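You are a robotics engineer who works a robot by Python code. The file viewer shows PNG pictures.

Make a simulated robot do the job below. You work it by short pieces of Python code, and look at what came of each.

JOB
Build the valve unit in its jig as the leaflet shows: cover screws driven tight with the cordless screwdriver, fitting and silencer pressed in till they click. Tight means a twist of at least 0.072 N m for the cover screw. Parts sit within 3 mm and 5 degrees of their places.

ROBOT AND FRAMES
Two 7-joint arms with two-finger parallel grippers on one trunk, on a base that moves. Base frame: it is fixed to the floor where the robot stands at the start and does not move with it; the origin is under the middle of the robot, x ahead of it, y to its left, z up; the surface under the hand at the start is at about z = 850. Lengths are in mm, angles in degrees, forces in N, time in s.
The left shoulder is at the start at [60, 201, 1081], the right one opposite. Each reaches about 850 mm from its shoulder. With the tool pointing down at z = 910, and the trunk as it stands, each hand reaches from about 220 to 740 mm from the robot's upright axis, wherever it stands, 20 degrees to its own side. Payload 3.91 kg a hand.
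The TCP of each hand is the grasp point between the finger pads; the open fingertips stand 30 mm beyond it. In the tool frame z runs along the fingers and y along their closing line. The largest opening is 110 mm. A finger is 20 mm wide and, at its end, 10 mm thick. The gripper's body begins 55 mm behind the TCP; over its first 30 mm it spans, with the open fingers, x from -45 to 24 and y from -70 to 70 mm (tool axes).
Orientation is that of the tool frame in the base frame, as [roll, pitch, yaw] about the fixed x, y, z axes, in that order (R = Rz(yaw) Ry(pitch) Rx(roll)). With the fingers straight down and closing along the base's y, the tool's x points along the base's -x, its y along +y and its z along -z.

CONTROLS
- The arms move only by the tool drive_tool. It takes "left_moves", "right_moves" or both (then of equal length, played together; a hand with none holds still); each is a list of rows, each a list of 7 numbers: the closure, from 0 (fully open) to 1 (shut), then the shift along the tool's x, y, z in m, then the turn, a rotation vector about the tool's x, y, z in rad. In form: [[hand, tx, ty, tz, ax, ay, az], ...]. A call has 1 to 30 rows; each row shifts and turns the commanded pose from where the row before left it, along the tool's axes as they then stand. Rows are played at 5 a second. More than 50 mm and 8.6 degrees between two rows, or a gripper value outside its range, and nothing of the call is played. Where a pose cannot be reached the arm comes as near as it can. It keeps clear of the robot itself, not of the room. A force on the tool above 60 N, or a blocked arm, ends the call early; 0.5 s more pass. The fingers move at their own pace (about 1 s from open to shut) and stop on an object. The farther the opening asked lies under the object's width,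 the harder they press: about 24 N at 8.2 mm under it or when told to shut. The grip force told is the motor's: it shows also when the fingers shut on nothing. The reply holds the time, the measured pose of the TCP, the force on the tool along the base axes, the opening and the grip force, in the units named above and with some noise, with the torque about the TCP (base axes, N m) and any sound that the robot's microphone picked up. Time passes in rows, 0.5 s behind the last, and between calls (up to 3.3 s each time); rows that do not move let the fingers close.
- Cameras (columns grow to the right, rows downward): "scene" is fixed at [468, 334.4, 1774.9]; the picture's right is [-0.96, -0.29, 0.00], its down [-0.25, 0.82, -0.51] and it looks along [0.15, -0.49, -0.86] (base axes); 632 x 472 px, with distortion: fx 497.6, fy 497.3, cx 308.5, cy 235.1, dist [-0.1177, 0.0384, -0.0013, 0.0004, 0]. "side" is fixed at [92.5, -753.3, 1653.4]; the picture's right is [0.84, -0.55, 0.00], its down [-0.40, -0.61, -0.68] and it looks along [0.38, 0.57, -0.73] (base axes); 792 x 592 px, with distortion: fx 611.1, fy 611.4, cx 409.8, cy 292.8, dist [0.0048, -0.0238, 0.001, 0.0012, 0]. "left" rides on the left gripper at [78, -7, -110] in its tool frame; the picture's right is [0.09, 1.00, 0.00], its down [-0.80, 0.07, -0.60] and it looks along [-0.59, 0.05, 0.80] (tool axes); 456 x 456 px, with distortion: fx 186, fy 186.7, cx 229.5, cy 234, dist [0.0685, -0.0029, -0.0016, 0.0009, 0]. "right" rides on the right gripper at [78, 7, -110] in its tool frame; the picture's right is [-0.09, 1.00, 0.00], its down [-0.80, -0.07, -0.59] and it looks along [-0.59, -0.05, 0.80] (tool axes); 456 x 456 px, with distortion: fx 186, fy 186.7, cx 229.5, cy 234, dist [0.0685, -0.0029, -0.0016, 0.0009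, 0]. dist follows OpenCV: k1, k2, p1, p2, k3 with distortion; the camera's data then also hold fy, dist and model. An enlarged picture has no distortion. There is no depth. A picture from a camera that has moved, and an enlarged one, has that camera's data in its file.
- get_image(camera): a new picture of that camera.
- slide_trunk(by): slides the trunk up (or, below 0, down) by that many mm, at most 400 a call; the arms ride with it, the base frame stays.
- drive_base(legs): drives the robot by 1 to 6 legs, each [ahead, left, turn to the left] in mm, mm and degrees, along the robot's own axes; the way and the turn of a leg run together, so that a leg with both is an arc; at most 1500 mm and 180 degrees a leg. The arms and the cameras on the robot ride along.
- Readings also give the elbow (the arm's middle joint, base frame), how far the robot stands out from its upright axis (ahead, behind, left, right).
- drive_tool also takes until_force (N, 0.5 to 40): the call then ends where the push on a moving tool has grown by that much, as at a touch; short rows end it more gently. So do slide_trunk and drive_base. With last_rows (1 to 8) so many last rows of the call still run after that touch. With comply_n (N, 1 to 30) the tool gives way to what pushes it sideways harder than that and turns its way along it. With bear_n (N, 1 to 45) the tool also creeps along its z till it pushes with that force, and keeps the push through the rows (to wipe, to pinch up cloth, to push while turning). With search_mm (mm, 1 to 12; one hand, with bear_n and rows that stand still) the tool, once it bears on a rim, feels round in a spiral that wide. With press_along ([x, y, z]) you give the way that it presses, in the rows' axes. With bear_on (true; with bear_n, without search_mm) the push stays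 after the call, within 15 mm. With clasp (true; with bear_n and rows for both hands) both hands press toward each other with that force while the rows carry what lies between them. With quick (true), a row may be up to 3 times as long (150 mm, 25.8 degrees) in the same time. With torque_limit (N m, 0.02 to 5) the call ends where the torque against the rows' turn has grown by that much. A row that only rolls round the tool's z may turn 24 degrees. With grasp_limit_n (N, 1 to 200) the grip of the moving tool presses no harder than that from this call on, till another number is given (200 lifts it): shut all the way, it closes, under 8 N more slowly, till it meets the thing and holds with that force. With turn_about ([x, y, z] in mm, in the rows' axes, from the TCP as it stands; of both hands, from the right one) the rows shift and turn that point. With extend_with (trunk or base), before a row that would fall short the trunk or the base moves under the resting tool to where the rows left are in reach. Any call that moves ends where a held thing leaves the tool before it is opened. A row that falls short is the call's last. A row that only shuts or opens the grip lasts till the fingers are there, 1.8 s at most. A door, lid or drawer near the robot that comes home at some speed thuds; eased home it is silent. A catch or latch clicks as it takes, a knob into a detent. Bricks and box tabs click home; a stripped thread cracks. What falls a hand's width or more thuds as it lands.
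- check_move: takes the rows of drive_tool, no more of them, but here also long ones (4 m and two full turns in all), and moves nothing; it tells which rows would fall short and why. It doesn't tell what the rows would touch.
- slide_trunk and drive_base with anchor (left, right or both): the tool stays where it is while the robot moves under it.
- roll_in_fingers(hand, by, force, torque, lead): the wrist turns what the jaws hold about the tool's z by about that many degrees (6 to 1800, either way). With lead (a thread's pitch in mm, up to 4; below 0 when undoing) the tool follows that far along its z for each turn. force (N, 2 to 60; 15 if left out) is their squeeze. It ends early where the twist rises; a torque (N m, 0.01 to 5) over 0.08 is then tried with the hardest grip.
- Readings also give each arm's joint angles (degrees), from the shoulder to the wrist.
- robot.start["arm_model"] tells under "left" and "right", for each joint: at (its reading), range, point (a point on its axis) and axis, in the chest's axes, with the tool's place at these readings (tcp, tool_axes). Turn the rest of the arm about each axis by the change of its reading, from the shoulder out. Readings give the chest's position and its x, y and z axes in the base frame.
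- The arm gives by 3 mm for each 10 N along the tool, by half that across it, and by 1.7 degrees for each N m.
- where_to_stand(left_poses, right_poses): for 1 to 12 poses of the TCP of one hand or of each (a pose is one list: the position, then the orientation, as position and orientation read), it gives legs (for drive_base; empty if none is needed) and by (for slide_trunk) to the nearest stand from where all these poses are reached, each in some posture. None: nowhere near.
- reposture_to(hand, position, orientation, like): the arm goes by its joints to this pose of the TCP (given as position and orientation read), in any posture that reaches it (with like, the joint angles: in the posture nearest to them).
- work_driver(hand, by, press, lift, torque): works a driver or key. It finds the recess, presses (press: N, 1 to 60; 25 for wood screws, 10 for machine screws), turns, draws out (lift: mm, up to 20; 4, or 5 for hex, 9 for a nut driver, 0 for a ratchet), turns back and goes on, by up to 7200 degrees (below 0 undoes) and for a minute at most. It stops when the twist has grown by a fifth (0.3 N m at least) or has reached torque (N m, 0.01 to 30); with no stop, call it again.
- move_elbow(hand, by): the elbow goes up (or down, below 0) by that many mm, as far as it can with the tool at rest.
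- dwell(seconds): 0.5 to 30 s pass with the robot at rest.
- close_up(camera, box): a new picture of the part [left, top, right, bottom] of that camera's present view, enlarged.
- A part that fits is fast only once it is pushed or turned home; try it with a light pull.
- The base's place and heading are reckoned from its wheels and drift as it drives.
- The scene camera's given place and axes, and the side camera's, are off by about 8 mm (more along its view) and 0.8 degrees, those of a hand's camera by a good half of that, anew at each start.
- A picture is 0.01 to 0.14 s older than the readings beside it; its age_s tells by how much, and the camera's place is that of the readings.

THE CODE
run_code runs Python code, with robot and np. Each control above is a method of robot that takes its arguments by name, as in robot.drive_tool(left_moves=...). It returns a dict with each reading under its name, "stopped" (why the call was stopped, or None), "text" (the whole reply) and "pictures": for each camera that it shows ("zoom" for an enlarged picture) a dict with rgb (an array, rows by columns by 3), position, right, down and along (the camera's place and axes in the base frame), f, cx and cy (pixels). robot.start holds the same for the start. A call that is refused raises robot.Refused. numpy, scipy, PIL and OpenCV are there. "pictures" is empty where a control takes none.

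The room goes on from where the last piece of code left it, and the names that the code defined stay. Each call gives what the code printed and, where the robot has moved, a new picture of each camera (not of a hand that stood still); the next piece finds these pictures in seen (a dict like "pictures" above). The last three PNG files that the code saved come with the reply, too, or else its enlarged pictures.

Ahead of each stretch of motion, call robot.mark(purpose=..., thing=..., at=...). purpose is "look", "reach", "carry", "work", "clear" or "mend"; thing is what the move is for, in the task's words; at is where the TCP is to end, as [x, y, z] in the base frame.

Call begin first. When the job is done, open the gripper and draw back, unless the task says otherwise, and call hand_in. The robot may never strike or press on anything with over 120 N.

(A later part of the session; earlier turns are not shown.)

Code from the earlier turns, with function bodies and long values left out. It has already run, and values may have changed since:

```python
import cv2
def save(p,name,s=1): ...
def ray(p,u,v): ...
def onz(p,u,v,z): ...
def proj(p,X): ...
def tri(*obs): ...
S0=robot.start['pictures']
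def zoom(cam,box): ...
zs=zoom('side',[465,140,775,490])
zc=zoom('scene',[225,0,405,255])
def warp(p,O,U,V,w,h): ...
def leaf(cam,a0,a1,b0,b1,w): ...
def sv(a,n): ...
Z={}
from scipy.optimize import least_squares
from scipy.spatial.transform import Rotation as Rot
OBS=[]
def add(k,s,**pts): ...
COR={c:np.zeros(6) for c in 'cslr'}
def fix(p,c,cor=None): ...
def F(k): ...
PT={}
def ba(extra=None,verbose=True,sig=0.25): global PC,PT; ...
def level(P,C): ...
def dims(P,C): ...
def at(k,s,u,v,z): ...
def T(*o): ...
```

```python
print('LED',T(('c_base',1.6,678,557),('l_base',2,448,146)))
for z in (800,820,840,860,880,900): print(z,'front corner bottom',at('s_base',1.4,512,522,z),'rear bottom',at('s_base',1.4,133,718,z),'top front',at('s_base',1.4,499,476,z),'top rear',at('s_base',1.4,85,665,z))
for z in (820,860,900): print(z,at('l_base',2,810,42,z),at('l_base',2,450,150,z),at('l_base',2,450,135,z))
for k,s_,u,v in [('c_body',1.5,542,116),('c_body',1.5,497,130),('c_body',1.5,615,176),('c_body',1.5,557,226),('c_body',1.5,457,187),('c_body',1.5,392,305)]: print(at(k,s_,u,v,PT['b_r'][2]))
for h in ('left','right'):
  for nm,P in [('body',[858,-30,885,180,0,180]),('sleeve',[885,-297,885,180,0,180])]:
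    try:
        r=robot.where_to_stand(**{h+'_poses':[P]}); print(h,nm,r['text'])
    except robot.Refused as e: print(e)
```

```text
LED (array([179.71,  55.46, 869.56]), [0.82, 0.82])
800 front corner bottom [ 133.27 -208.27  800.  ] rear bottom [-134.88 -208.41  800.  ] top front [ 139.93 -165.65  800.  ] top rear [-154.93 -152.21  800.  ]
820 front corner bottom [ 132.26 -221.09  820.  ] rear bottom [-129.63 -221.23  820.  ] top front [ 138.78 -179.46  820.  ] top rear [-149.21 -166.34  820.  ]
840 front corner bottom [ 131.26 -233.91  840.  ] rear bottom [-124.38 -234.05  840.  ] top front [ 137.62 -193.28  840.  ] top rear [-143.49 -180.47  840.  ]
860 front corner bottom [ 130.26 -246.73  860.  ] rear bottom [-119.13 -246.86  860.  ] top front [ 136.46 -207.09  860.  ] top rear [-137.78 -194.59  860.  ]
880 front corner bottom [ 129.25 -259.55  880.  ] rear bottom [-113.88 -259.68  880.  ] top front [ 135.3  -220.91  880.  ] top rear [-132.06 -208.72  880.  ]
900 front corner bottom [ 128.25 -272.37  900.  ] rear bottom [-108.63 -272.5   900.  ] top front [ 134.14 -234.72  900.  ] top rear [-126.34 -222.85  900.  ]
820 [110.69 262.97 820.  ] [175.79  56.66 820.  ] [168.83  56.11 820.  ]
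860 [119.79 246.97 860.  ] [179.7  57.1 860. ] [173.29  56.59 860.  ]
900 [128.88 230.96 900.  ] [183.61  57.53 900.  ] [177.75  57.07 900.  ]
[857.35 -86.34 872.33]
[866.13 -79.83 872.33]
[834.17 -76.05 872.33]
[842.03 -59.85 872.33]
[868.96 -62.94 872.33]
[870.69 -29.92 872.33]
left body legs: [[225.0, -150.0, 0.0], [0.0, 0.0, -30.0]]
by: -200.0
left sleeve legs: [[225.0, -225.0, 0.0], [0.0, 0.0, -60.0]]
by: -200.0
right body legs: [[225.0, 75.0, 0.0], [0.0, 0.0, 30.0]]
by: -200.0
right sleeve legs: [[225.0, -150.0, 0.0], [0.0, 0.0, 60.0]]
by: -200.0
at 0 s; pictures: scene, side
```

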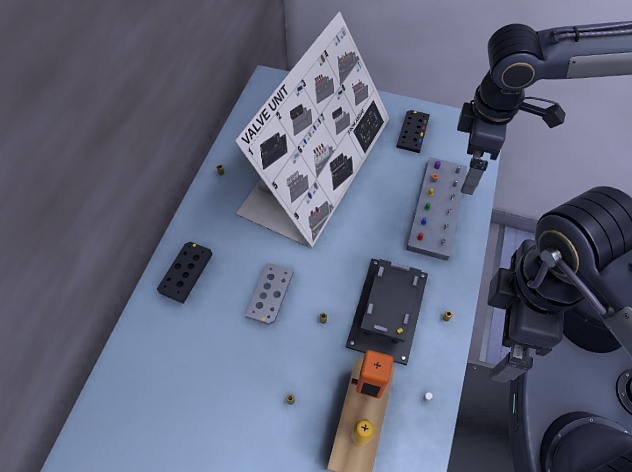

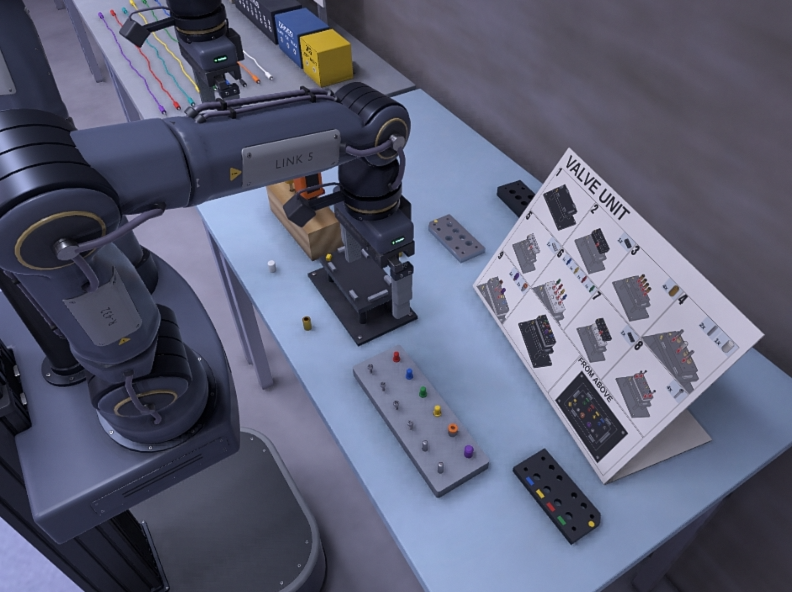

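```python
print('strut',at('c_far',1.5,710,527,853),at('c_far',1.5,835,577,853))
for z in (250,300,350): print('column foot',at('s_base',1.4,310,672,z),at('s_base',1.4,362,815,z),'base front',at('s_base',1.4,665,690,z),at('l_base',2,440,258,z))
print(at('c0',1,530,215,0),at('c0',1,500,210,0))
AM=robot.start['arm_model']
def fk(h,q,base=(0,0,0),cz=1081):
    m=AM[h]; R=np.eye(3); t=np.zeros(3); pts=[];ax=[]
    for i in range(7):
        p=np.array(m['point'][i]); a=np.array(m['axis'][i]); a=a/np.linalg.norm(a)
        pts.append(R@p+t); ax.append(R@a)
        Ri=Rot.from_rotvec(a*np.radians(q[i]-m['at'][i])).as_matrix()
        t=R@(p-Ri@p)+t; R=R@Ri
    B=Rot.from_euler('z',base[2],degrees=True).as_matrix(); b=np.array([base[0],base[1],cz])
    return B@(R@np.array(m['tcp'])+t)+b, B@R@np.array(m['tool_axes']).T, np.array(pts)@B.T+b, np.array(ax)@B.T
def ik(h,P,Rt,q0,base=(0,0,0),cz=1081,w=0.02):
    rg=np.array(AM[h]['range']); q0=np.clip(np.array(q0,float),rg[:,0]+1,rg[:,1]-1)
    def f(q):
        p,R,_,_=fk(h,q,base,cz); return np.concatenate([p-P,200*Rot.from_matrix(R@Rt.T).as_rotvec(),w*(q-q0)])
    s=least_squares(f,q0,bounds=(rg[:,0],rg[:,1])); return s.x,np.linalg.norm(s.fun[:6])
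def Rd(yaw,tilt=0):
    # yaw 0: fingers down, closing along y, camera toward -x ; tilt>0: fingers point away from the camera side (wrist leans to the camera side)
    return Rot.from_euler('z',yaw,degrees=True).as_matrix()@Rot.from_euler('y',-tilt,degrees=True).as_matrix()@np.diag([-1.,1,-1])
LTL,LTR,LBR,LBL=map(np.array,([766.6,-188,1114.3],[685.6,-599.7,1114.7],[539.7,-571.6,852],[620.8,-159.3,852]))
a,b=np.meshgrid(np.linspace(0,1,60),np.linspace(0,1,45))
LEAF=(LTL+a[...,None]*(LTR-LTL)+b[...,None]*(LBL-LTL)).reshape(-1,3)
def segd(X,A,B):
    t=np.clip((X-A)@(B-A)/((B-A)@(B-A)),0,1); return np.linalg.norm(X-A-t[:,None]*(B-A),axis=1).min()
def boxd(X,p,R,lo,hi):
    Y=(X-p)@R; return np.linalg.norm(np.maximum(np.maximum(np.array(lo)-Y,Y-np.array(hi)),0),axis=1).min()
def clear(h,q,X,base,cz):
    p,R,pts,ax=fk(h,q,base,cz)
    return dict(up=segd(X,pts[1],pts[3])-60,fore=segd(X,pts[3],pts[5])-48,wr=segd(X,pts[5]-45*ax[5],pts[5]+45*ax[5])-45,neck=segd(X,pts[5],p-100*R[:,2])-45,body=boxd(X,p,R,[-45,-72,-120],[30,72,-55]),cam=boxd(X,p,R,[30,-30,-145],[110,30,-85]))
print(Rd(0,45))
S1=(92,-164,-30); CZ=1146
qL=robot.start['left_joint angles']
for yaw in (90,-90):
    q,e=ik('left',np.array([856,-28,885]),Rd(yaw-6.5),[0,30,0,50,0,90,0],S1,CZ); print('body',yaw,q,round(e,1),fk('left',q,S1,CZ)[2][3],{k:round(v) for k,v in clear('left',q,LEAF,S1,CZ).items()})
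    q,e=ik('left',np.array([437,-67,945]),Rd(-yaw-1.3),[0,0,0,120,0,60,0],S1,CZ); print('  jig',q,round(e,1),fk('left',q,S1,CZ)[2][3])
for az in (-55,-65,-75,-85):
  for tilt in (30,40,50):
    for flip in (0,1):
        R=Rd(az,tilt)@(np.diag([-1.,-1,1]) if flip else np.eye(3))
        P=np.array([885,-297,868])-R[:,2]*22
        q,e=ik('left',P,R,[0,40,0,50,0,60,170*flip],S1,CZ); print(az,tilt,flip,q.round(),round(e,1),fk('left',q,S1,CZ)[2][[3,5]].round().tolist(),{k:round(v) for k,v in clear('left',q,LEAF,S1,CZ).items()})
```

```text
strut [ 782.83 -274.78  853.  ] [ 746.56 -268.61  853.  ]
column foot [-101.63   90.33  250.  ] [-100.33  -91.78  250.  ] base front [ 224.31 -145.16  250.  ] [239.1   45.23 250.  ]
column foot [-94.81  60.2  300.  ] [ -93.56 -115.44  300.  ] base front [ 219.55 -166.93  300.  ] [238.43  46.02 300.  ]
column foot [-88.    30.06 350.  ] [ -86.79 -139.1   350.  ] base front [ 214.79 -188.7   350.  ] [237.77  46.8  350.  ]
[  -89.8  -1032.74     0.  ] [   40.21 -1021.98     0.  ]
[[-0.71  0.    0.71]
 [ 0.    1.    0.  ]
 [-0.71  0.   -0.71]]
body 90 [ 21.69  68.74 -24.79  38.02   6.11  65.05  82.29] 0.0 [ 573.12  -33.92 1221.6 ] {'up': 209, 'fore': 111, 'wr': 103, 'neck': 140, 'body': 145, 'cam': 96}
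  jig [  4.61  18.76 -11.03 144.62 -54.5   19.6  -24.06] 0.0 [ 396.58   29.49 1443.93]
body -90 [ 29.62  67.22   1.22  37.99 -20.39  66.08 -88.82] 0.0 [ 573.36   10.04 1216.47] {'up': 234, 'fore': 123, 'wr': 99, 'neck': 140, 'body': 131, 'cam': 211}
  jig [-37.45  32.3  -59.83 144.63  35.92  14.25  67.51] 0.0 [ 365.34  -94.67 1452.38]
-55 30 0 [ 16.  74.   7.  40.  -8.  38. -41.] 0.0 [[573.0, -73.0, 1203.0], [820.0, -204.0, 1065.0]] {'up': 181, 'fore': -34, 'wr': 16, 'neck': 28, 'body': 83, 'cam': 69}
-55 30 1 [ 16.  74.   5.  40.  -5.  38. 138.] 0.0 [[572.0, -76.0, 1204.0], [820.0, -204.0, 1065.0]] {'up': 180, 'fore': -35, 'wr': 16, 'neck': 28, 'body': 79, 'cam': 108}
-55 40 0 [ 24.  72.  18.  50. -10.  25. -47.] 0.0 [[578.0, -28.0, 1200.0], [801.0, -178.0, 1042.0]] {'up': 200, 'fore': -11, 'wr': 6, 'neck': 21, 'body': 82, 'cam': 79}
-55 40 1 [ 23.  72.  16.  50.  -7.  25. 131.] 0.0 [[577.0, -32.0, 1203.0], [801.0, -178.0, 1042.0]] {'up': 199, 'fore': -11, 'wr': 6, 'neck': 21, 'body': 79, 'cam': 97}
-55 50 0 [ 34.  75.  34.  56. -17.  16. -53.] 0.0 [[579.0, 21.0, 1168.0], [785.0, -155.0, 1014.0]] {'up': 219, 'fore': 10, 'wr': 0, 'neck': 25, 'body': 83, 'cam': 88}
-55 50 1 [ 33.  74.  32.  56. -13.  16. 124.] 0.0 [[579.0, 19.0, 1171.0], [785.0, -155.0, 1014.0]] {'up': 218, 'fore': 10, 'wr': 1, 'neck': 25, 'body': 83, 'cam': 90}
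-65 30 0 [ 18.  77.   9.  33.  -5.  47. -54.] 0.0 [[576.0, -71.0, 1183.0], [837.0, -194.0, 1065.0]] {'up': 170, 'fore': -21, 'wr': 30, 'neck': 41, 'body': 87, 'cam': 92}
-65 30 1 [ 17.  77.   8.  33.  -3.  47. 125.] 0.0 [[575.0, -73.0, 1184.0], [837.0, -194.0, 1065.0]] {'up': 170, 'fore': -22, 'wr': 30, 'neck': 41, 'body': 84, 'cam': 112}
-65 40 0 [ 25.  75.  21.  42.  -5.  36. -62.] 0.0 [[580.0, -27.0, 1181.0], [823.0, -165.0, 1042.0]] {'up': 190, 'fore': 7, 'wr': 24, 'neck': 42, 'body': 87, 'cam': 99}
-65 40 1 [ 25.  75.  19.  42.  -2.  36. 117.] 0.0 [[580.0, -30.0, 1183.0], [823.0, -165.0, 1042.0]] {'up': 190, 'fore': 6, 'wr': 24, 'neck': 42, 'body': 86, 'cam': 104}
-65 50 0 [ 34.  77.  34.  47.  -6.  29. -72.] 0.0 [[580.0, 16.0, 1154.0], [812.0, -139.0, 1014.0]] {'up': 209, 'fore': 32, 'wr': 28, 'neck': 53, 'body': 87, 'cam': 104}
-65 50 1 [ 33.  77.  33.  48.  -3.  29. 106.] 0.0 [[580.0, 14.0, 1157.0], [811.0, -139.0, 1014.0]] {'up': 208, 'fore': 32, 'wr': 29, 'neck': 53, 'body': 88, 'cam': 96}
-75 30 0 [ 18.  82.   9.  20.  -1.  58. -66.] 0.0 [[576.0, -82.0, 1154.0], [856.0, -187.0, 1065.0]] {'up': 151, 'fore': -14, 'wr': 47, 'neck': 57, 'body': 94, 'cam': 111}
-75 30 1 [ 18.  82.   8.  21.  -0.  58. 113.] 0.0 [[576.0, -82.0, 1155.0], [856.0, -187.0, 1065.0]] {'up': 151, 'fore': -14, 'wr': 47, 'neck': 57, 'body': 93, 'cam': 117}
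-75 40 0 [ 24.  79.  19.  30.   1.  49. -75.] 0.0 [[581.0, -42.0, 1158.0], [847.0, -156.0, 1042.0]] {'up': 171, 'fore': 17, 'wr': 45, 'neck': 65, 'body': 95, 'cam': 116}
-75 40 1 [ 24.  79.  18.  30.   3.  49. 105.] 0.0 [[581.0, -44.0, 1159.0], [847.0, -156.0, 1042.0]] {'up': 171, 'fore': 17, 'wr': 45, 'neck': 65, 'body': 95, 'cam': 111}
-75 50 0 [ 30.  80.  29.  35.   4.  45. -85.] 0.0 [[582.0, -8.0, 1141.0], [840.0, -129.0, 1014.0]] {'up': 185, 'fore': 45, 'wr': 58, 'neck': 80, 'body': 92, 'cam': 124}
-75 50 1 [30. 80. 27. 35.  6. 45. 95.] 0.0 [[582.0, -10.0, 1143.0], [840.0, -129.0, 1014.0]] {'up': 185, 'fore': 44, 'wr': 58, 'neck': 80, 'body': 94, 'cam': 101}
-85 30 0 [ 17.  91.   6.   2.   4.  72. -76.] 5.4 [[569.0, -102.0, 1109.0], [868.0, -183.0, 1065.0]] {'up': 126, 'fore': -15, 'wr': 57, 'neck': 68, 'body': 96, 'cam': 121}
-85 30 1 [ 17.  91.   6.   2.   4.  72. 104.] 5.4 [[569.0, -102.0, 1109.0], [868.0, -183.0, 1065.0]] {'up': 126, 'fore': -15, 'wr': 57, 'neck': 68, 'body': 97, 'cam': 115}
-85 40 0 [ 20.  92.  11.   2.  10.  71. -83.] 0.5 [[572.0, -85.0, 1097.0], [872.0, -152.0, 1042.0]] {'up': 126, 'fore': 11, 'wr': 66, 'neck': 87, 'body': 99, 'cam': 134}
-85 40 1 [20. 92. 11.  2. 10. 71. 97.] 0.5 [[572.0, -85.0, 1097.0], [872.0, -152.0, 1042.0]] {'up': 126, 'fore': 11, 'wr': 66, 'neck': 87, 'body': 101, 'cam': 112}
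-85 50 0 [ 24.  90.  19.   9.  14.  67. -91.] 0.1 [[576.0, -59.0, 1096.0], [870.0, -124.0, 1014.0]] {'up': 137, 'fore': 38, 'wr': 85, 'neck': 106, 'body': 99, 'cam': 147}
-85 50 1 [24. 90. 19.  9. 14. 67. 89.] 0.1 [[576.0, -59.0, 1097.0], [870.0, -124.0, 1014.0]] {'up': 137, 'fore': 38, 'wr': 85, 'neck': 106, 'body': 103, 'cam': 107}
at 0 s; pictures: none, as the robot has not moved
```

```python
from scipy.spatial.transform import Slerp
ST=dict(robot.start)
def upd(r,show=True,h=None):
    ST.update({k:v for k,v in r.items() if k not in('pictures',)})
    if show:
        skip=('trunk travel','stands out','chest axes')+(({'left':'right','right':'left'}[h]+'_',) if h else ())
        print(' | '.join(l for l in r['text'].split('\n') if not l.startswith(skip)), '| stopped:',r['stopped'])
    return r
def pose(h): return np.array(ST[h+'_position'],float), Rot.from_euler('xyz',ST[h+'_orientation'],degrees=True).as_matrix()
robot.mark(purpose='reach',thing='valve body',at=[856,-28,880])
r=upd(robot.slide_trunk(by=65))
a=np.radians(15); d=np.array([[np.cos(a),-np.sin(a)],[np.sin(a),np.cos(a)]])@np.array([97,-141.])/(np.sin(a)/a)
if not r['stopped'] or 'end' in str(r['stopped']):
    r=upd(robot.drive_base(legs=[[float(d[0]),float(d[1]),-30]]))
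```

```text
clock: 1.4 | left_position: [301.0, 69.7, 1279.8] | left_orientation: [179.9, -0.2, 180.0] | left_force: [1.0, -0.1, -0.6] | left_torque: [0.02, -0.02, 0.03] | left_grip_width: 110.3 | left_finger_force: 0.1 | left_joint angles: [-47.2, 5.7, -2.5, 96.0, -13.9, 92.6, 45.8] | left_elbow: [80.1, 297.0, 1470.1] | right_position: [357.7, -266.8, 1189.4] | right_orientation: [179.9, 0.0, 179.9] | right_force: [0.5, 0.1, 0.1] | right_torque: [0.0, -0.02, -0.02] | right_grip_width: 110.1 | right_finger_force: 0.1 | right_joint angles: [4.6, -0.5, 9.5, 105.8, -20.5, 77.1, 10.0] | right_elbow: [57.3, -316.8, 1462.9] | robot x, y, heading: [0.3, 2.0, 0.1] | chest position: [1.7, -0.1, 1146.0] | stopped: None
clock: 3.6 | left_position: [393.9, -232.4, 1279.9] | left_orientation: [179.9, -0.1, 150.3] | left_force: [-0.1, 0.8, -0.6] | left_torque: [0.01, -0.01, 0.02] | left_grip_width: 110.3 | left_finger_force: 0.0 | left_joint angles: [-47.2, 5.8, -2.5, 95.9, -13.8, 92.7, 45.8] | left_elbow: [316.3, 72.4, 1472.7] | right_position: [278.3, -551.5, 1189.1] | right_orientation: [180.0, 0.1, 150.1] | right_force: [0.0, 0.7, -0.5] | right_torque: [0.02, 0.0, -0.02] | right_grip_width: 110.1 | right_finger_force: 0.0 | right_joint angles: [4.7, -0.4, 9.5, 105.8, -20.4, 77.2, 10.0] | right_elbow: [-9.4, -445.5, 1460.0] | robot x, y, heading: [99.3, -143.1, -29.6] | chest position: [100.0, -143.8, 1145.2] | stopped: None
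at 4 s; pictures: scene, right, left, side
```

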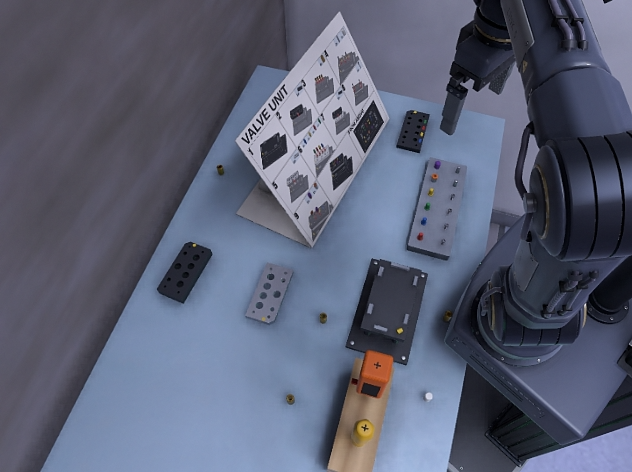

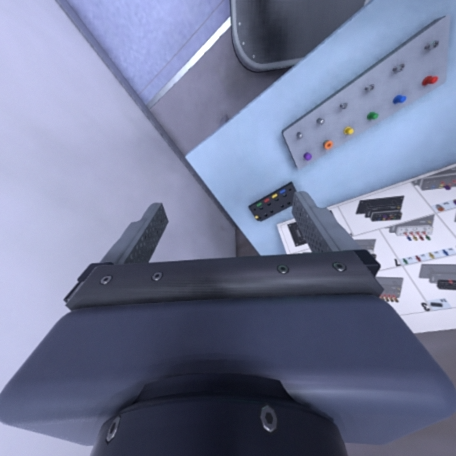

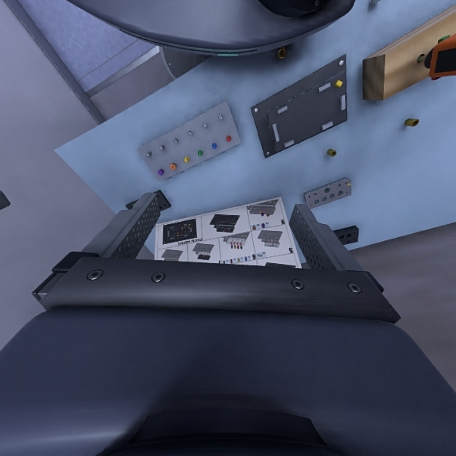

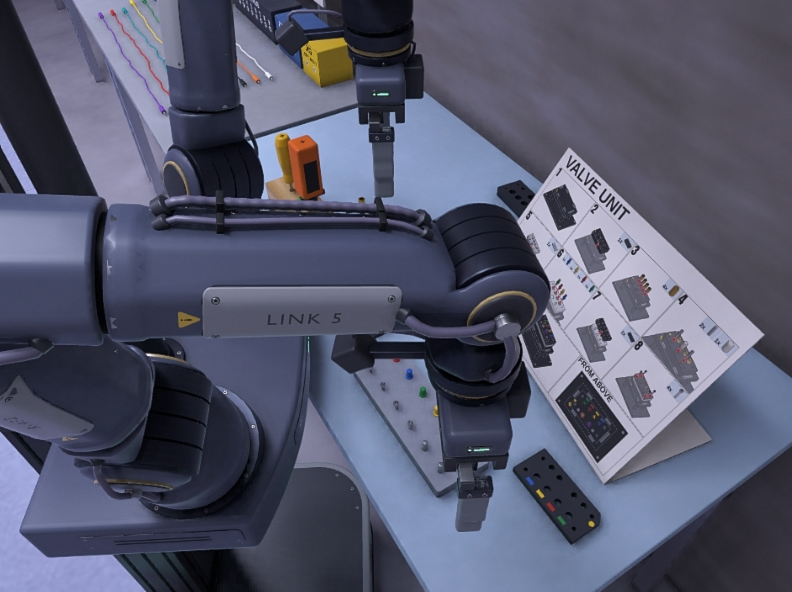

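```python
EP={}   # picture key -> epoch of the base
Z['l1_jig']=zoom('left',[240,30,430,215]); Z['l1_tray']=zoom('left',[130,90,250,200]); EP['l1_jig']=EP['l1_tray']=1
save(Z['l1_jig'],'a.png',2.5); save(Z['l1_tray'],'b.png',2)
FZ={}
FZ['lL']=zoom('left',[120,180,196,256]); FZ['lR']=zoom('left',[262,186,338,262]); FZ['rL']=zoom('right',[120,190,196,266]); FZ['rR']=zoom('right',[262,180,338,256])
FP={'l':pose('left'),'r':pose('right')}
sv(np.vstack([np.hstack([cv2.resize(FZ[k]['rgb'],None,fx=1.5,fy=1.5,interpolation=cv2.INTER_CUBIC) for k in ks]) for ks in (('lL','lR'),('rL','rR'))]),'c.png')
```

```text
at 4 s; pictures: a.png, b.png, c.png
```

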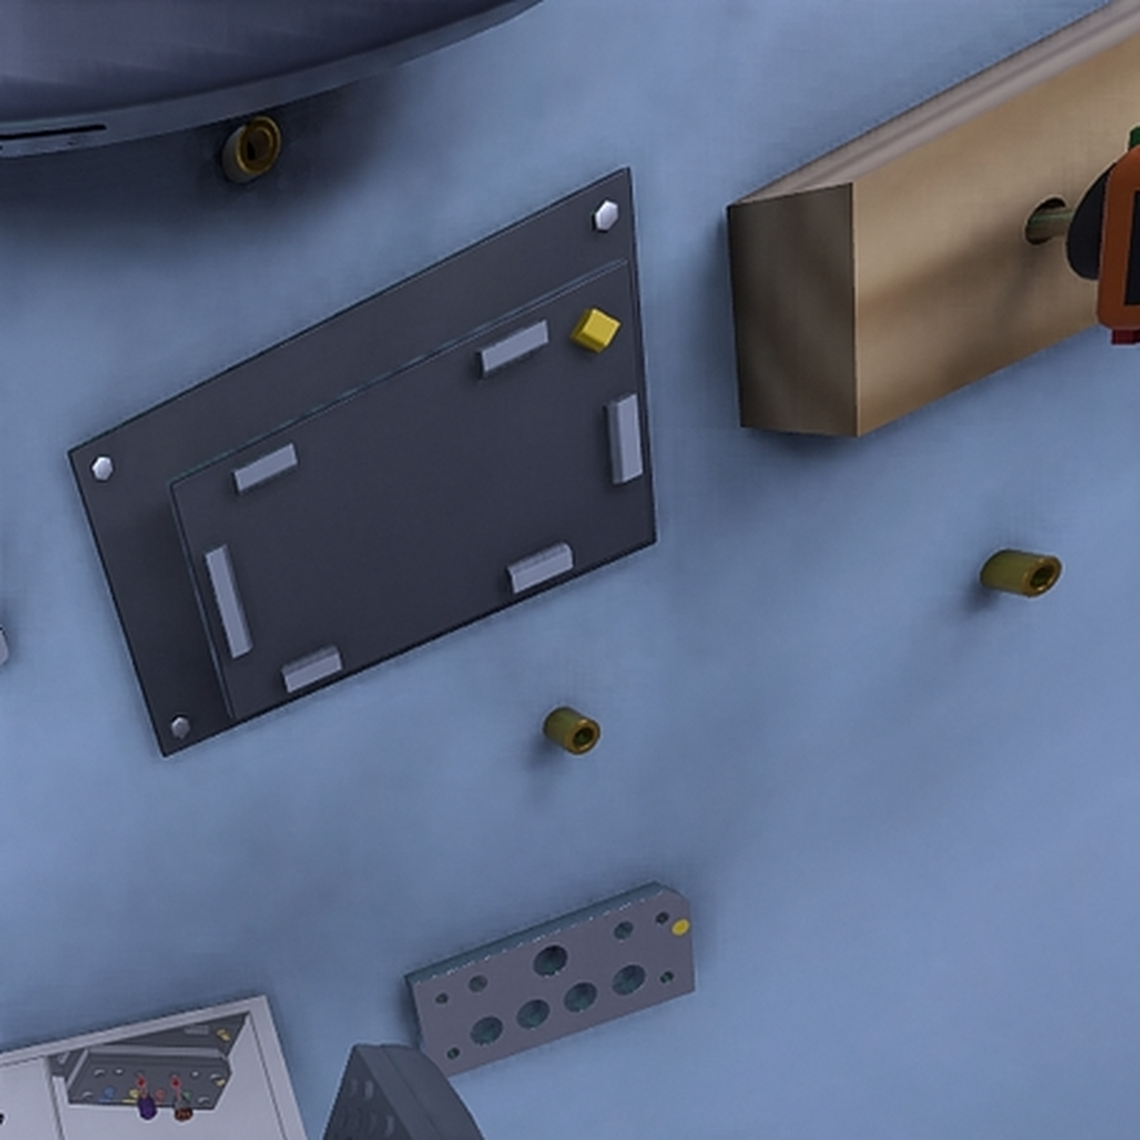

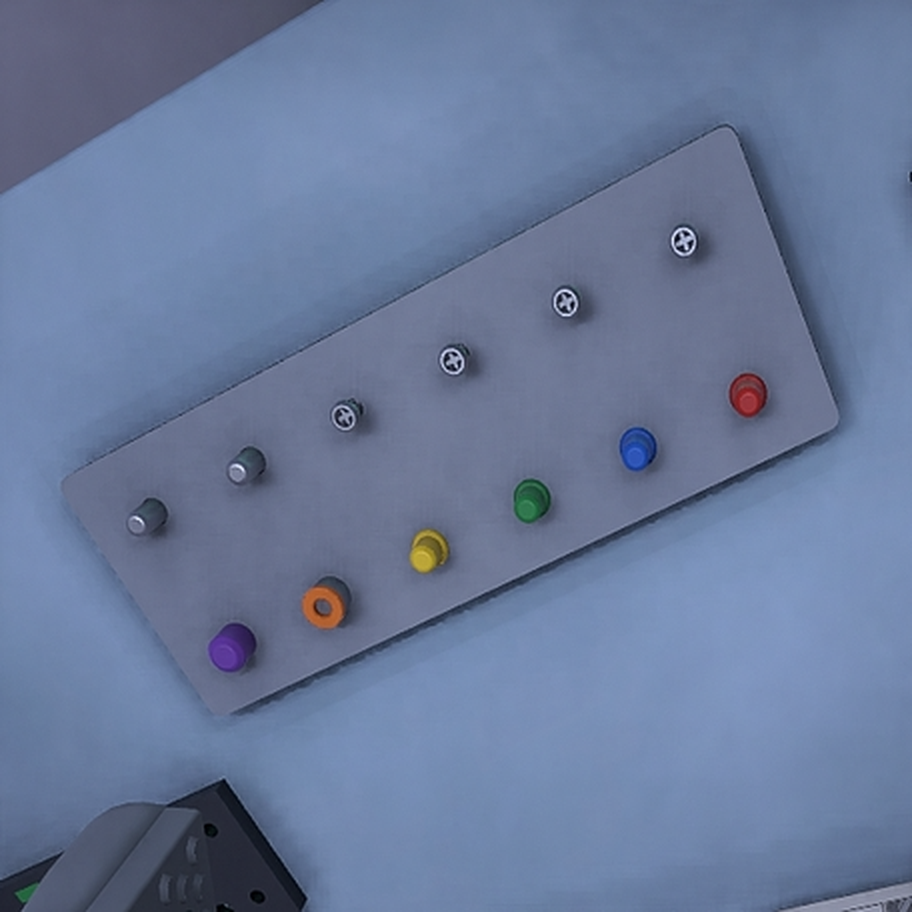

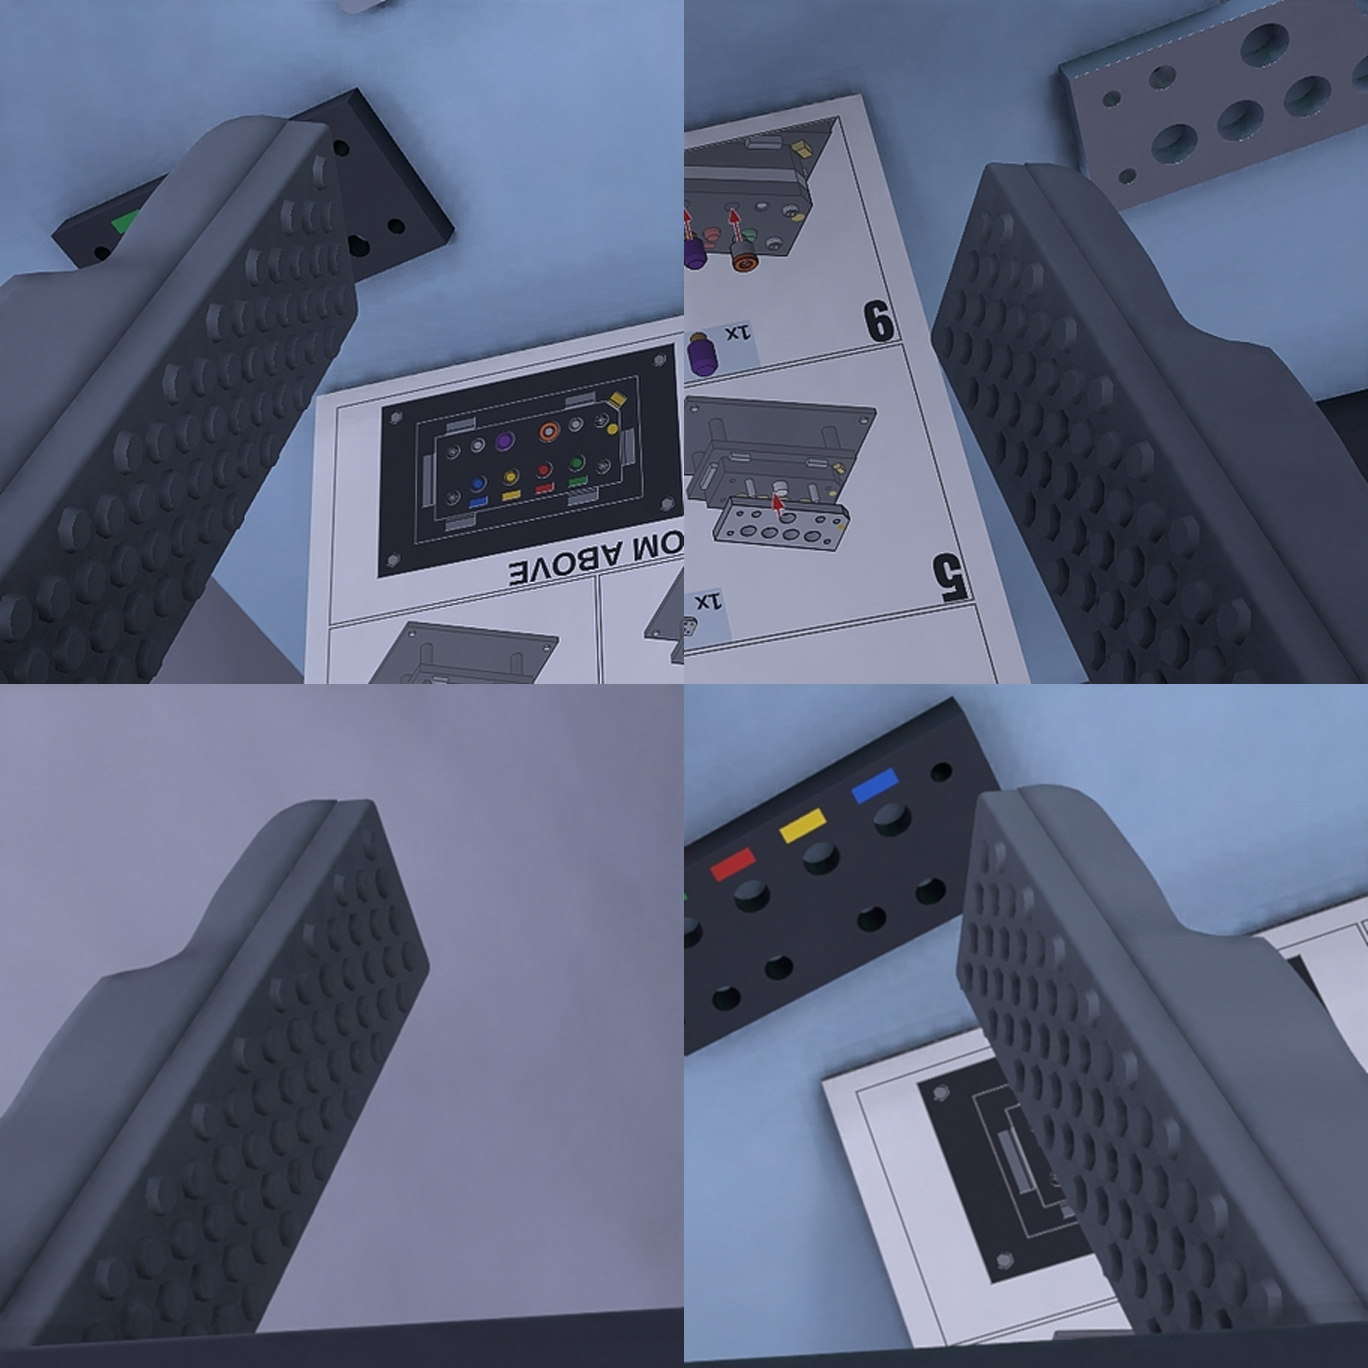

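```python
add('l1_jig',2.5,bNL=(606,215),bNR=(102,468),bFR=(180,727),gNL=(629,168),gNR=(68,453),gFR=(164,756),tNL=(626,263),tNR=(173,486),tFL=(655,541),tFR=(233,719),slA=(261,145),slB=(584,737),slC=(1043,575),m_dot=(681,927),m_s1=(662,918),m_s2=(667,977),m_s3=(453,1053),m_s4=(442,998),m_g=(628,979),m_b=(486,1030),m_f=(550,960))
add('l1_tray',2,s1=(684,241),s2=(566,302),s3=(452,361),s4=(344,417),dw1=(239,471),dw2=(136,524),red=(749,402),blue=(636,456),green=(528,508),yellow=(424,559),orange=(322,607),purple=(226,655))
FO=[('lL',329,123,1,-1),('lL',358,312,-1,-1),('lR',302,164,1,1),('lR',247,341,-1,1),('rL',374,116,1,-1),('rL',431,284,-1,-1),('rR',295,109,1,1),('rR',272,291,-1,1)]
def totool(p,P):
    t,R=P; q=dict(p); q['position']=R.T@(np.array(p['position'])-t)
    for k in('right','down','along'): q[k]=R.T@np.array(p[k])
    return q
FT={k:totool(FZ[k],FP[k[0]]) for k in FZ}
for k in FT: print(k,FT[k]['position'],FT[k]['along'])
for k,u,v,sx,sy in FO:
    for nm,p in (('nom',FT[k]),('cor',fix(FT[k],k[0]))):
        o,d=ray(p,(u+.5)/1.5-.5,(v+.5)/1.5-.5); print(k,nm,o+d*(30-o[2])/d[2],end='  ')
    print()
DR={0:np.zeros(3),1:np.zeros(3)}; DC={0:np.zeros(3),1:np.array([99.3,-143.1,0])}
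def drift(e,d=None):
    d=DR[e] if d is None else d
    R=Rot.from_euler('z',d[2],degrees=True).as_matrix(); return R, DC[e]-R@DC[e]+np.array([d[0],d[1],0])
def move_p(p,R,t):
    q=dict(p); q['position']=R@p['position']+t
    for k in('right','down','along'): q[k]=R@p[k]
    return q
def F(k):
    p=fix(Z[k],k[0])
    return move_p(p,*drift(EP.get(k,0))) if k[0] in 'lr' else p
FG=np.array([9.,55.,30.])
def ba(extra=None,verbose=True,sig=0.3):
    global PT,PC,FG
    names=sorted({o[1] for o in OBS if len({q[0] for q in OBS if q[1]==o[1]})>1})
    X0=np.array([PT[n] if n in PT else tri(*[(F(o[0]),o[2],o[3]) for o in OBS if o[1]==n])[0] for n in names])
    keys=sorted({o[0] for o in OBS}); ix={n:i for i,n in enumerate(names)}
    grp={k:(np.array([ix[o[1]] for o in OBS if o[0]==k and o[1] in ix]),np.array([o[2:] for o in OBS if o[0]==k and o[1] in ix])) for k in keys}
    keys=[k for k in keys if len(grp[k][0])]
    hk=sorted({(k[0],tuple(Z[k]['position'])) for k in keys if k[0] in 'lr'}); eps=[e for e in DR if e]
    n1=24+6*len(hk); n2=n1+3*len(eps)
    def unpack(x):
        D={e:x[n1+3*i:n1+3*i+3] for i,e in enumerate(eps)}; D[0]=np.zeros(3)
        return {c:x[6*i:6*i+6] for i,c in enumerate('cslr')},{h:x[24+6*i:30+6*i] for i,h in enumerate(hk)},D,x[n2:n2+3],x[n2+3:].reshape(-1,3)
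    def res(x,det=False):
        C,Hc,D,G,X=unpack(x); out=[];d={}
        for k in keys:
            if k[0] in 'lr':
                e=EP.get(k,0); p=move_p(fix(Z[k],k[0],C[k[0]]+Hc[(k[0],tuple(Z[k]['position']))]),*drift(e,D[e]))
            else: p=fix(Z[k],k[0],C[k[0]])
            i,uv=grp[k]; dist=(X[i]-p['position'])@p['along']
            e=(proj(p,X[i])-uv)*(dist/p['f'])[:,None]; d[k]=(i,e); out.append(e.ravel()/sig)
        fe=[]
        for k,u,v,sx,sy in FO:
            p=fix(FT[k],k[0],C[k[0]]); fe.append((proj(p,G*[sx,sy,1])-[(u+.5)/1.5-.5,(v+.5)/1.5-.5])*155/p['f'])
        out.append(np.ravel(fe)/0.25); out.append((G-[9,55.1,30])/[2,.4,.5])
        for c in 'cslr':
            s=np.array([5,5,8,.5,.5,.5]) if c in 'cs' else np.array([3,3,4,.35,.35,.35])
            out.append(C[c]/s)
        for h in hk: out.append(Hc[h]/np.array([.3,.3,.3,.1,.1,.1]))
        for e in eps: out.append(D[e]/np.array([4,4,.5]))
        if extra: out.append(np.array(extra({n:X[ix[n]] for n in names},C)))
        return (d,np.array(fe)) if det else np.concatenate(out)
    x0=np.concatenate([COR[c] for c in 'cslr']+[np.zeros(6*len(hk))]+[DR[e] for e in eps]+[FG,X0.ravel()])
    s=least_squares(res,x0,method='lm',xtol=1e-6,ftol=1e-6)
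    C,Hc,D,G,X=unpack(s.x)
    for c in C: COR[c]=C[c].copy()
    for e in eps: DR[e]=D[e].copy()
    FG=G.copy(); PT.update({n:X[ix[n]] for n in names}); PC=Hc
    if verbose:
        print(COR,DR,FG); d,fe=res(s.x,True); print('finger res',np.abs(fe).max().round(2))
        print(' '.join('%s %.2f(%s %.1f)'%(k,np.sqrt((e**2).sum(1).mean()),names[i[np.linalg.norm(e,axis=1).argmax()]],np.linalg.norm(e,axis=1).max()) for k,(i,e) in d.items()))
        for h in hk: print(h[0],np.array(h[1]),Hc[h])
    return s
s=ba(dims)
for n in ['bFL','bFR','bNL','bNR','tNL','tNR','tFL','tFR','slA','slB','slC','filt','drv','s1','b_r']: print(n,PT[n])
```

```text
lL [  77.75   -5.71 -109.47] [-0.59  0.05  0.81]
lR [  77.75   -5.71 -109.47] [-0.59  0.05  0.81]
rL [  77.62    6.93 -110.04] [-0.59 -0.05  0.81]
rR [  77.62    6.93 -110.04] [-0.59 -0.05  0.81]
lL nom [ 10.03 -58.2   30.  ]  lL cor [  9.78 -56.8   30.  ]  
lL nom [ -9.37 -58.16  30.  ]  lL cor [ -9.16 -56.82  30.  ]  
lR nom [10.64 53.82 30.  ]  lR cor [ 9.74 52.84 30.  ]  
lR nom [-8.79 54.09 30.  ]  lR cor [-9.31 53.05 30.  ]  
rL nom [ 11.78 -54.61  30.  ]  rL cor [  7.89 -56.94  30.  ]  
rL nom [ -6.55 -54.51  30.  ]  rL cor [-11.14 -56.92  30.  ]  
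rR nom [11.59 52.74 30.  ]  rR cor [ 8.08 53.54 30.  ]  
rR nom [-6.87 52.67 30.  ]  rR cor [-10.98  53.53  30.  ]  
{'c': array([ 2.13,  5.43,  1.76,  0.16, -0.59,  0.74]), 's': array([ 0.08, -1.8 , -5.7 ,  0.56, -0.11, -0.28]), 'l': array([ 1.16,  0.18,  3.35, -0.04,  0.22,  0.35]), 'r': array([ 2.08,  0.72, -3.21, -0.64, -0.25, -0.17])} {0: array([0., 0., 0.]), 1: array([-0.8 ,  0.97, -0.03])} [ 9.51 55.1  30.01]
finger res 0.15
c_body 0.07(b_r 0.1) c_cov 0.14(c_dot 0.3) c_drv 0.28(filt 0.4) c_jig 0.49(gNR 0.8) c_mid 0.16(slB 0.3) c_sl3 0.30(slC 0.3) c_tray 0.30(purple 0.5) l1_jig 0.50(tFL 1.3) l1_tray 0.23(green 0.4) l_drv 0.60(filt 0.9) l_jig 0.60(tNL 1.6) r_cov 0.14(c_dot 0.3) r_jig 0.34(slC 0.5) r_tray 0.37(purple 1.0) s_cov 0.09(c_b 0.2) s_drv 0.32(filt 0.4) s_jig 0.34(tNR 0.6) s_mid 0.09(m_d2 0.1) s_tray 0.19(purple 0.4)
l [ 222.8   62.5 1325. ] [-0.02 -0.02  0.03  0.16 -0.01  0.03]
l [ 323.6 -199.1 1389.5] [ 0.   -0.06  0.08 -0.14  0.02  0.02]
r [ 280.  -257.5 1233.7] [ 0.    0.1  -0.1  -0.08 -0.03 -0.04]
bFL [487.54  23.41 858.6 ]
bFR [ 483.4  -156.6   858.57]
bNL [387.47  25.56 858.55]
bNR [ 383.35 -154.41  858.6 ]
tNL [395.81   9.97 907.25]
tNR [ 392.55 -138.78  907.34]
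tFL [478.94   8.88 907.53]
tFR [ 474.72 -140.99  907.27]
slA [320.67 -79.35 871.79]
slB [552.95  -8.48 871.74]
slC [566.64 159.26 871.72]
filt [329.08  85.84 867.89]
drv [ 439.25  120.09 1073.97]
s1 [ 357.81 -233.43  883.62]
b_r [843.64 -36.28 870.78]
at 4 s; pictures: none, as the robot has not moved
```

```python
for i in range(4):
    r=robot.get_image(camera='left'); print(r['text'][:200], r['pictures']['left']['position'], r['pictures']['left']['along'])
print(seen['left']['position'],FZ['lL']['position'])
# part model (u along the row toward the dot end, v toward the spool row)
def fit2(A,B):
    A=np.array(A,float);B=np.array(B,float);a=A-A.mean(0);b=B-B.mean(0)
    th=np.arctan2((a[:,0]*b[:,1]-a[:,1]*b[:,0]).sum(),(a*b).sum()); R=np.array([[np.cos(th),-np.sin(th)],[np.sin(th),np.cos(th)]])
    t=B.mean(0)-R@A.mean(0); return t,np.degrees(th),np.abs(A@R.T+t-B).max()
for q,ns in (('m',['g','r','y','b','d1','d2','f','dot']),('c',['g','r','y','b','d1','d2','fit','sil','dot'])):
    t,th,e=fit2([(-16,50),(16,50),(16,-50),(-16,-50)],[PT[f'{q}_s{i}'][:2] for i in (1,2,3,4)]); print(q,t,th,e)
    R=Rot.from_euler('z',th,degrees=True).as_matrix()[:2,:2]
    print({n:(R.T@(PT[f'{q}_{n}'][:2]-t)).round(1).tolist() for n in ns+['s1','s2','s3','s4']},PT[q+'_s1'][2])
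    k,s_,cs={'m':('s_mid',1.5,[(314,391),(632,696),(415,790),(126,497),(137,462)]),'c':('s_cov',1.5,[(471,64),(220,217),(697,817),(918,661),(918,586)])}[q]
    print([(R.T@(at(k,s_,u,v,PT[q+'_s1'][2])[:2]-t)).round(1).tolist() for u,v in cs])
print('jig',fit2([(-50,90),(50,90),(50,-90),(-50,-90)],[PT[n][:2] for n in('bNL','bFL','bFR','bNR')]))
def ortho(p,c,z,w,h,s=8,yaw=0):
    # picture: up = +x(frame), right = -y(frame)
    a,b=np.meshgrid((np.arange(int(w*s))-w*s/2)/s,(np.arange(int(h*s))-h*s/2)/s)
    R=Rot.from_euler('z',yaw,degrees=True).as_matrix()
    X=np.stack([-b,-a,0*a],-1)@R.T+[c[0],c[1],z]; uv=proj(p,X).astype(np.float32)
    return cv2.remap(p['rgb'],uv[...,0],uv[...,1],cv2.INTER_CUBIC)
JC,JY,_=fit2([(-50,90),(50,90),(50,-90),(-50,-90)],[PT[n][:2] for n in('bNL','bFL','bFR','bNR')])
def gam(a,g=0.6): return (255*(a/255.)**g).astype(np.uint8)
ims=[]
for k in ('c_jig','l1_jig'):
    im=gam(ortho(F(k),JC,907.4,170,100,7,JY)); 
    cv2.rectangle(im,(int(595-62*7),int(350-32.5*7)),(int(595+62*7),int(350+32.5*7)),(255,0,0),1); ims.append(im)
sv(np.vstack(ims),'a.png')
```

```text
taken [ 323.6 -199.1 1389.5] [ 0.54 -0.25 -0.81]
taken [ 323.6 -199.1 1389.5] [ 0.54 -0.25 -0.81]
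taken [ 323.6 -199.1 1389.5] [ 0.54 -0.25 -0.81]
taken [ 323.6 -199.1 1389.5] [ 0.54 -0.25 -0.81]
[ 323.6 -199.1 1389.5] [ 323.6 -199.1 1389.5]
m [670.87 -31.52] -1.3203601414045572 0.08394450871102777
{'g': [9.9, 33.0], 'r': [10.0, 11.1], 'y': [10.0, -10.9], 'b': [9.9, -33.1], 'd1': [-16.9, 33.1], 'd2': [-16.9, -33.0], 'f': [-15.0, -0.0], 'dot': [-7.9, 57.5], 's1': [-16.0, 49.9], 's2': [16.0, 50.0], 's3': [16.0, -49.9], 's4': [-16.0, -50.0]} 860.553459504435
[[28.8, 61.5], [28.6, -62.0], [-29.0, -61.8], [-29.0, 52.4], [-20.1, 61.5]]
c [ 473.34 -544.41] 178.56514055939834 0.02874934102123916
{'g': [10.0, 33.0], 'r': [10.1, 11.0], 'y': [10.0, -10.8], 'b': [9.9, -32.9], 'd1': [-16.9, 33.0], 'd2': [-17.0, -32.9], 'fit': [-16.0, 15.0], 'sil': [-16.1, -15.0], 'dot': [-8.1, 57.5], 's1': [-16.0, 50.0], 's2': [16.0, 50.0], 's3': [16.0, -50.0], 's4': [-16.0, -50.0]} 860.5616503517715
[[-28.7, -61.7], [29.0, -61.6], [29.1, 62.6], [-19.7, 62.4], [-28.8, 52.9]]
jig (array([435.44, -65.51]), np.float64(-1.2984461742402715), np.float64(0.07622551857366489))
at 4 s; pictures: a.png
```

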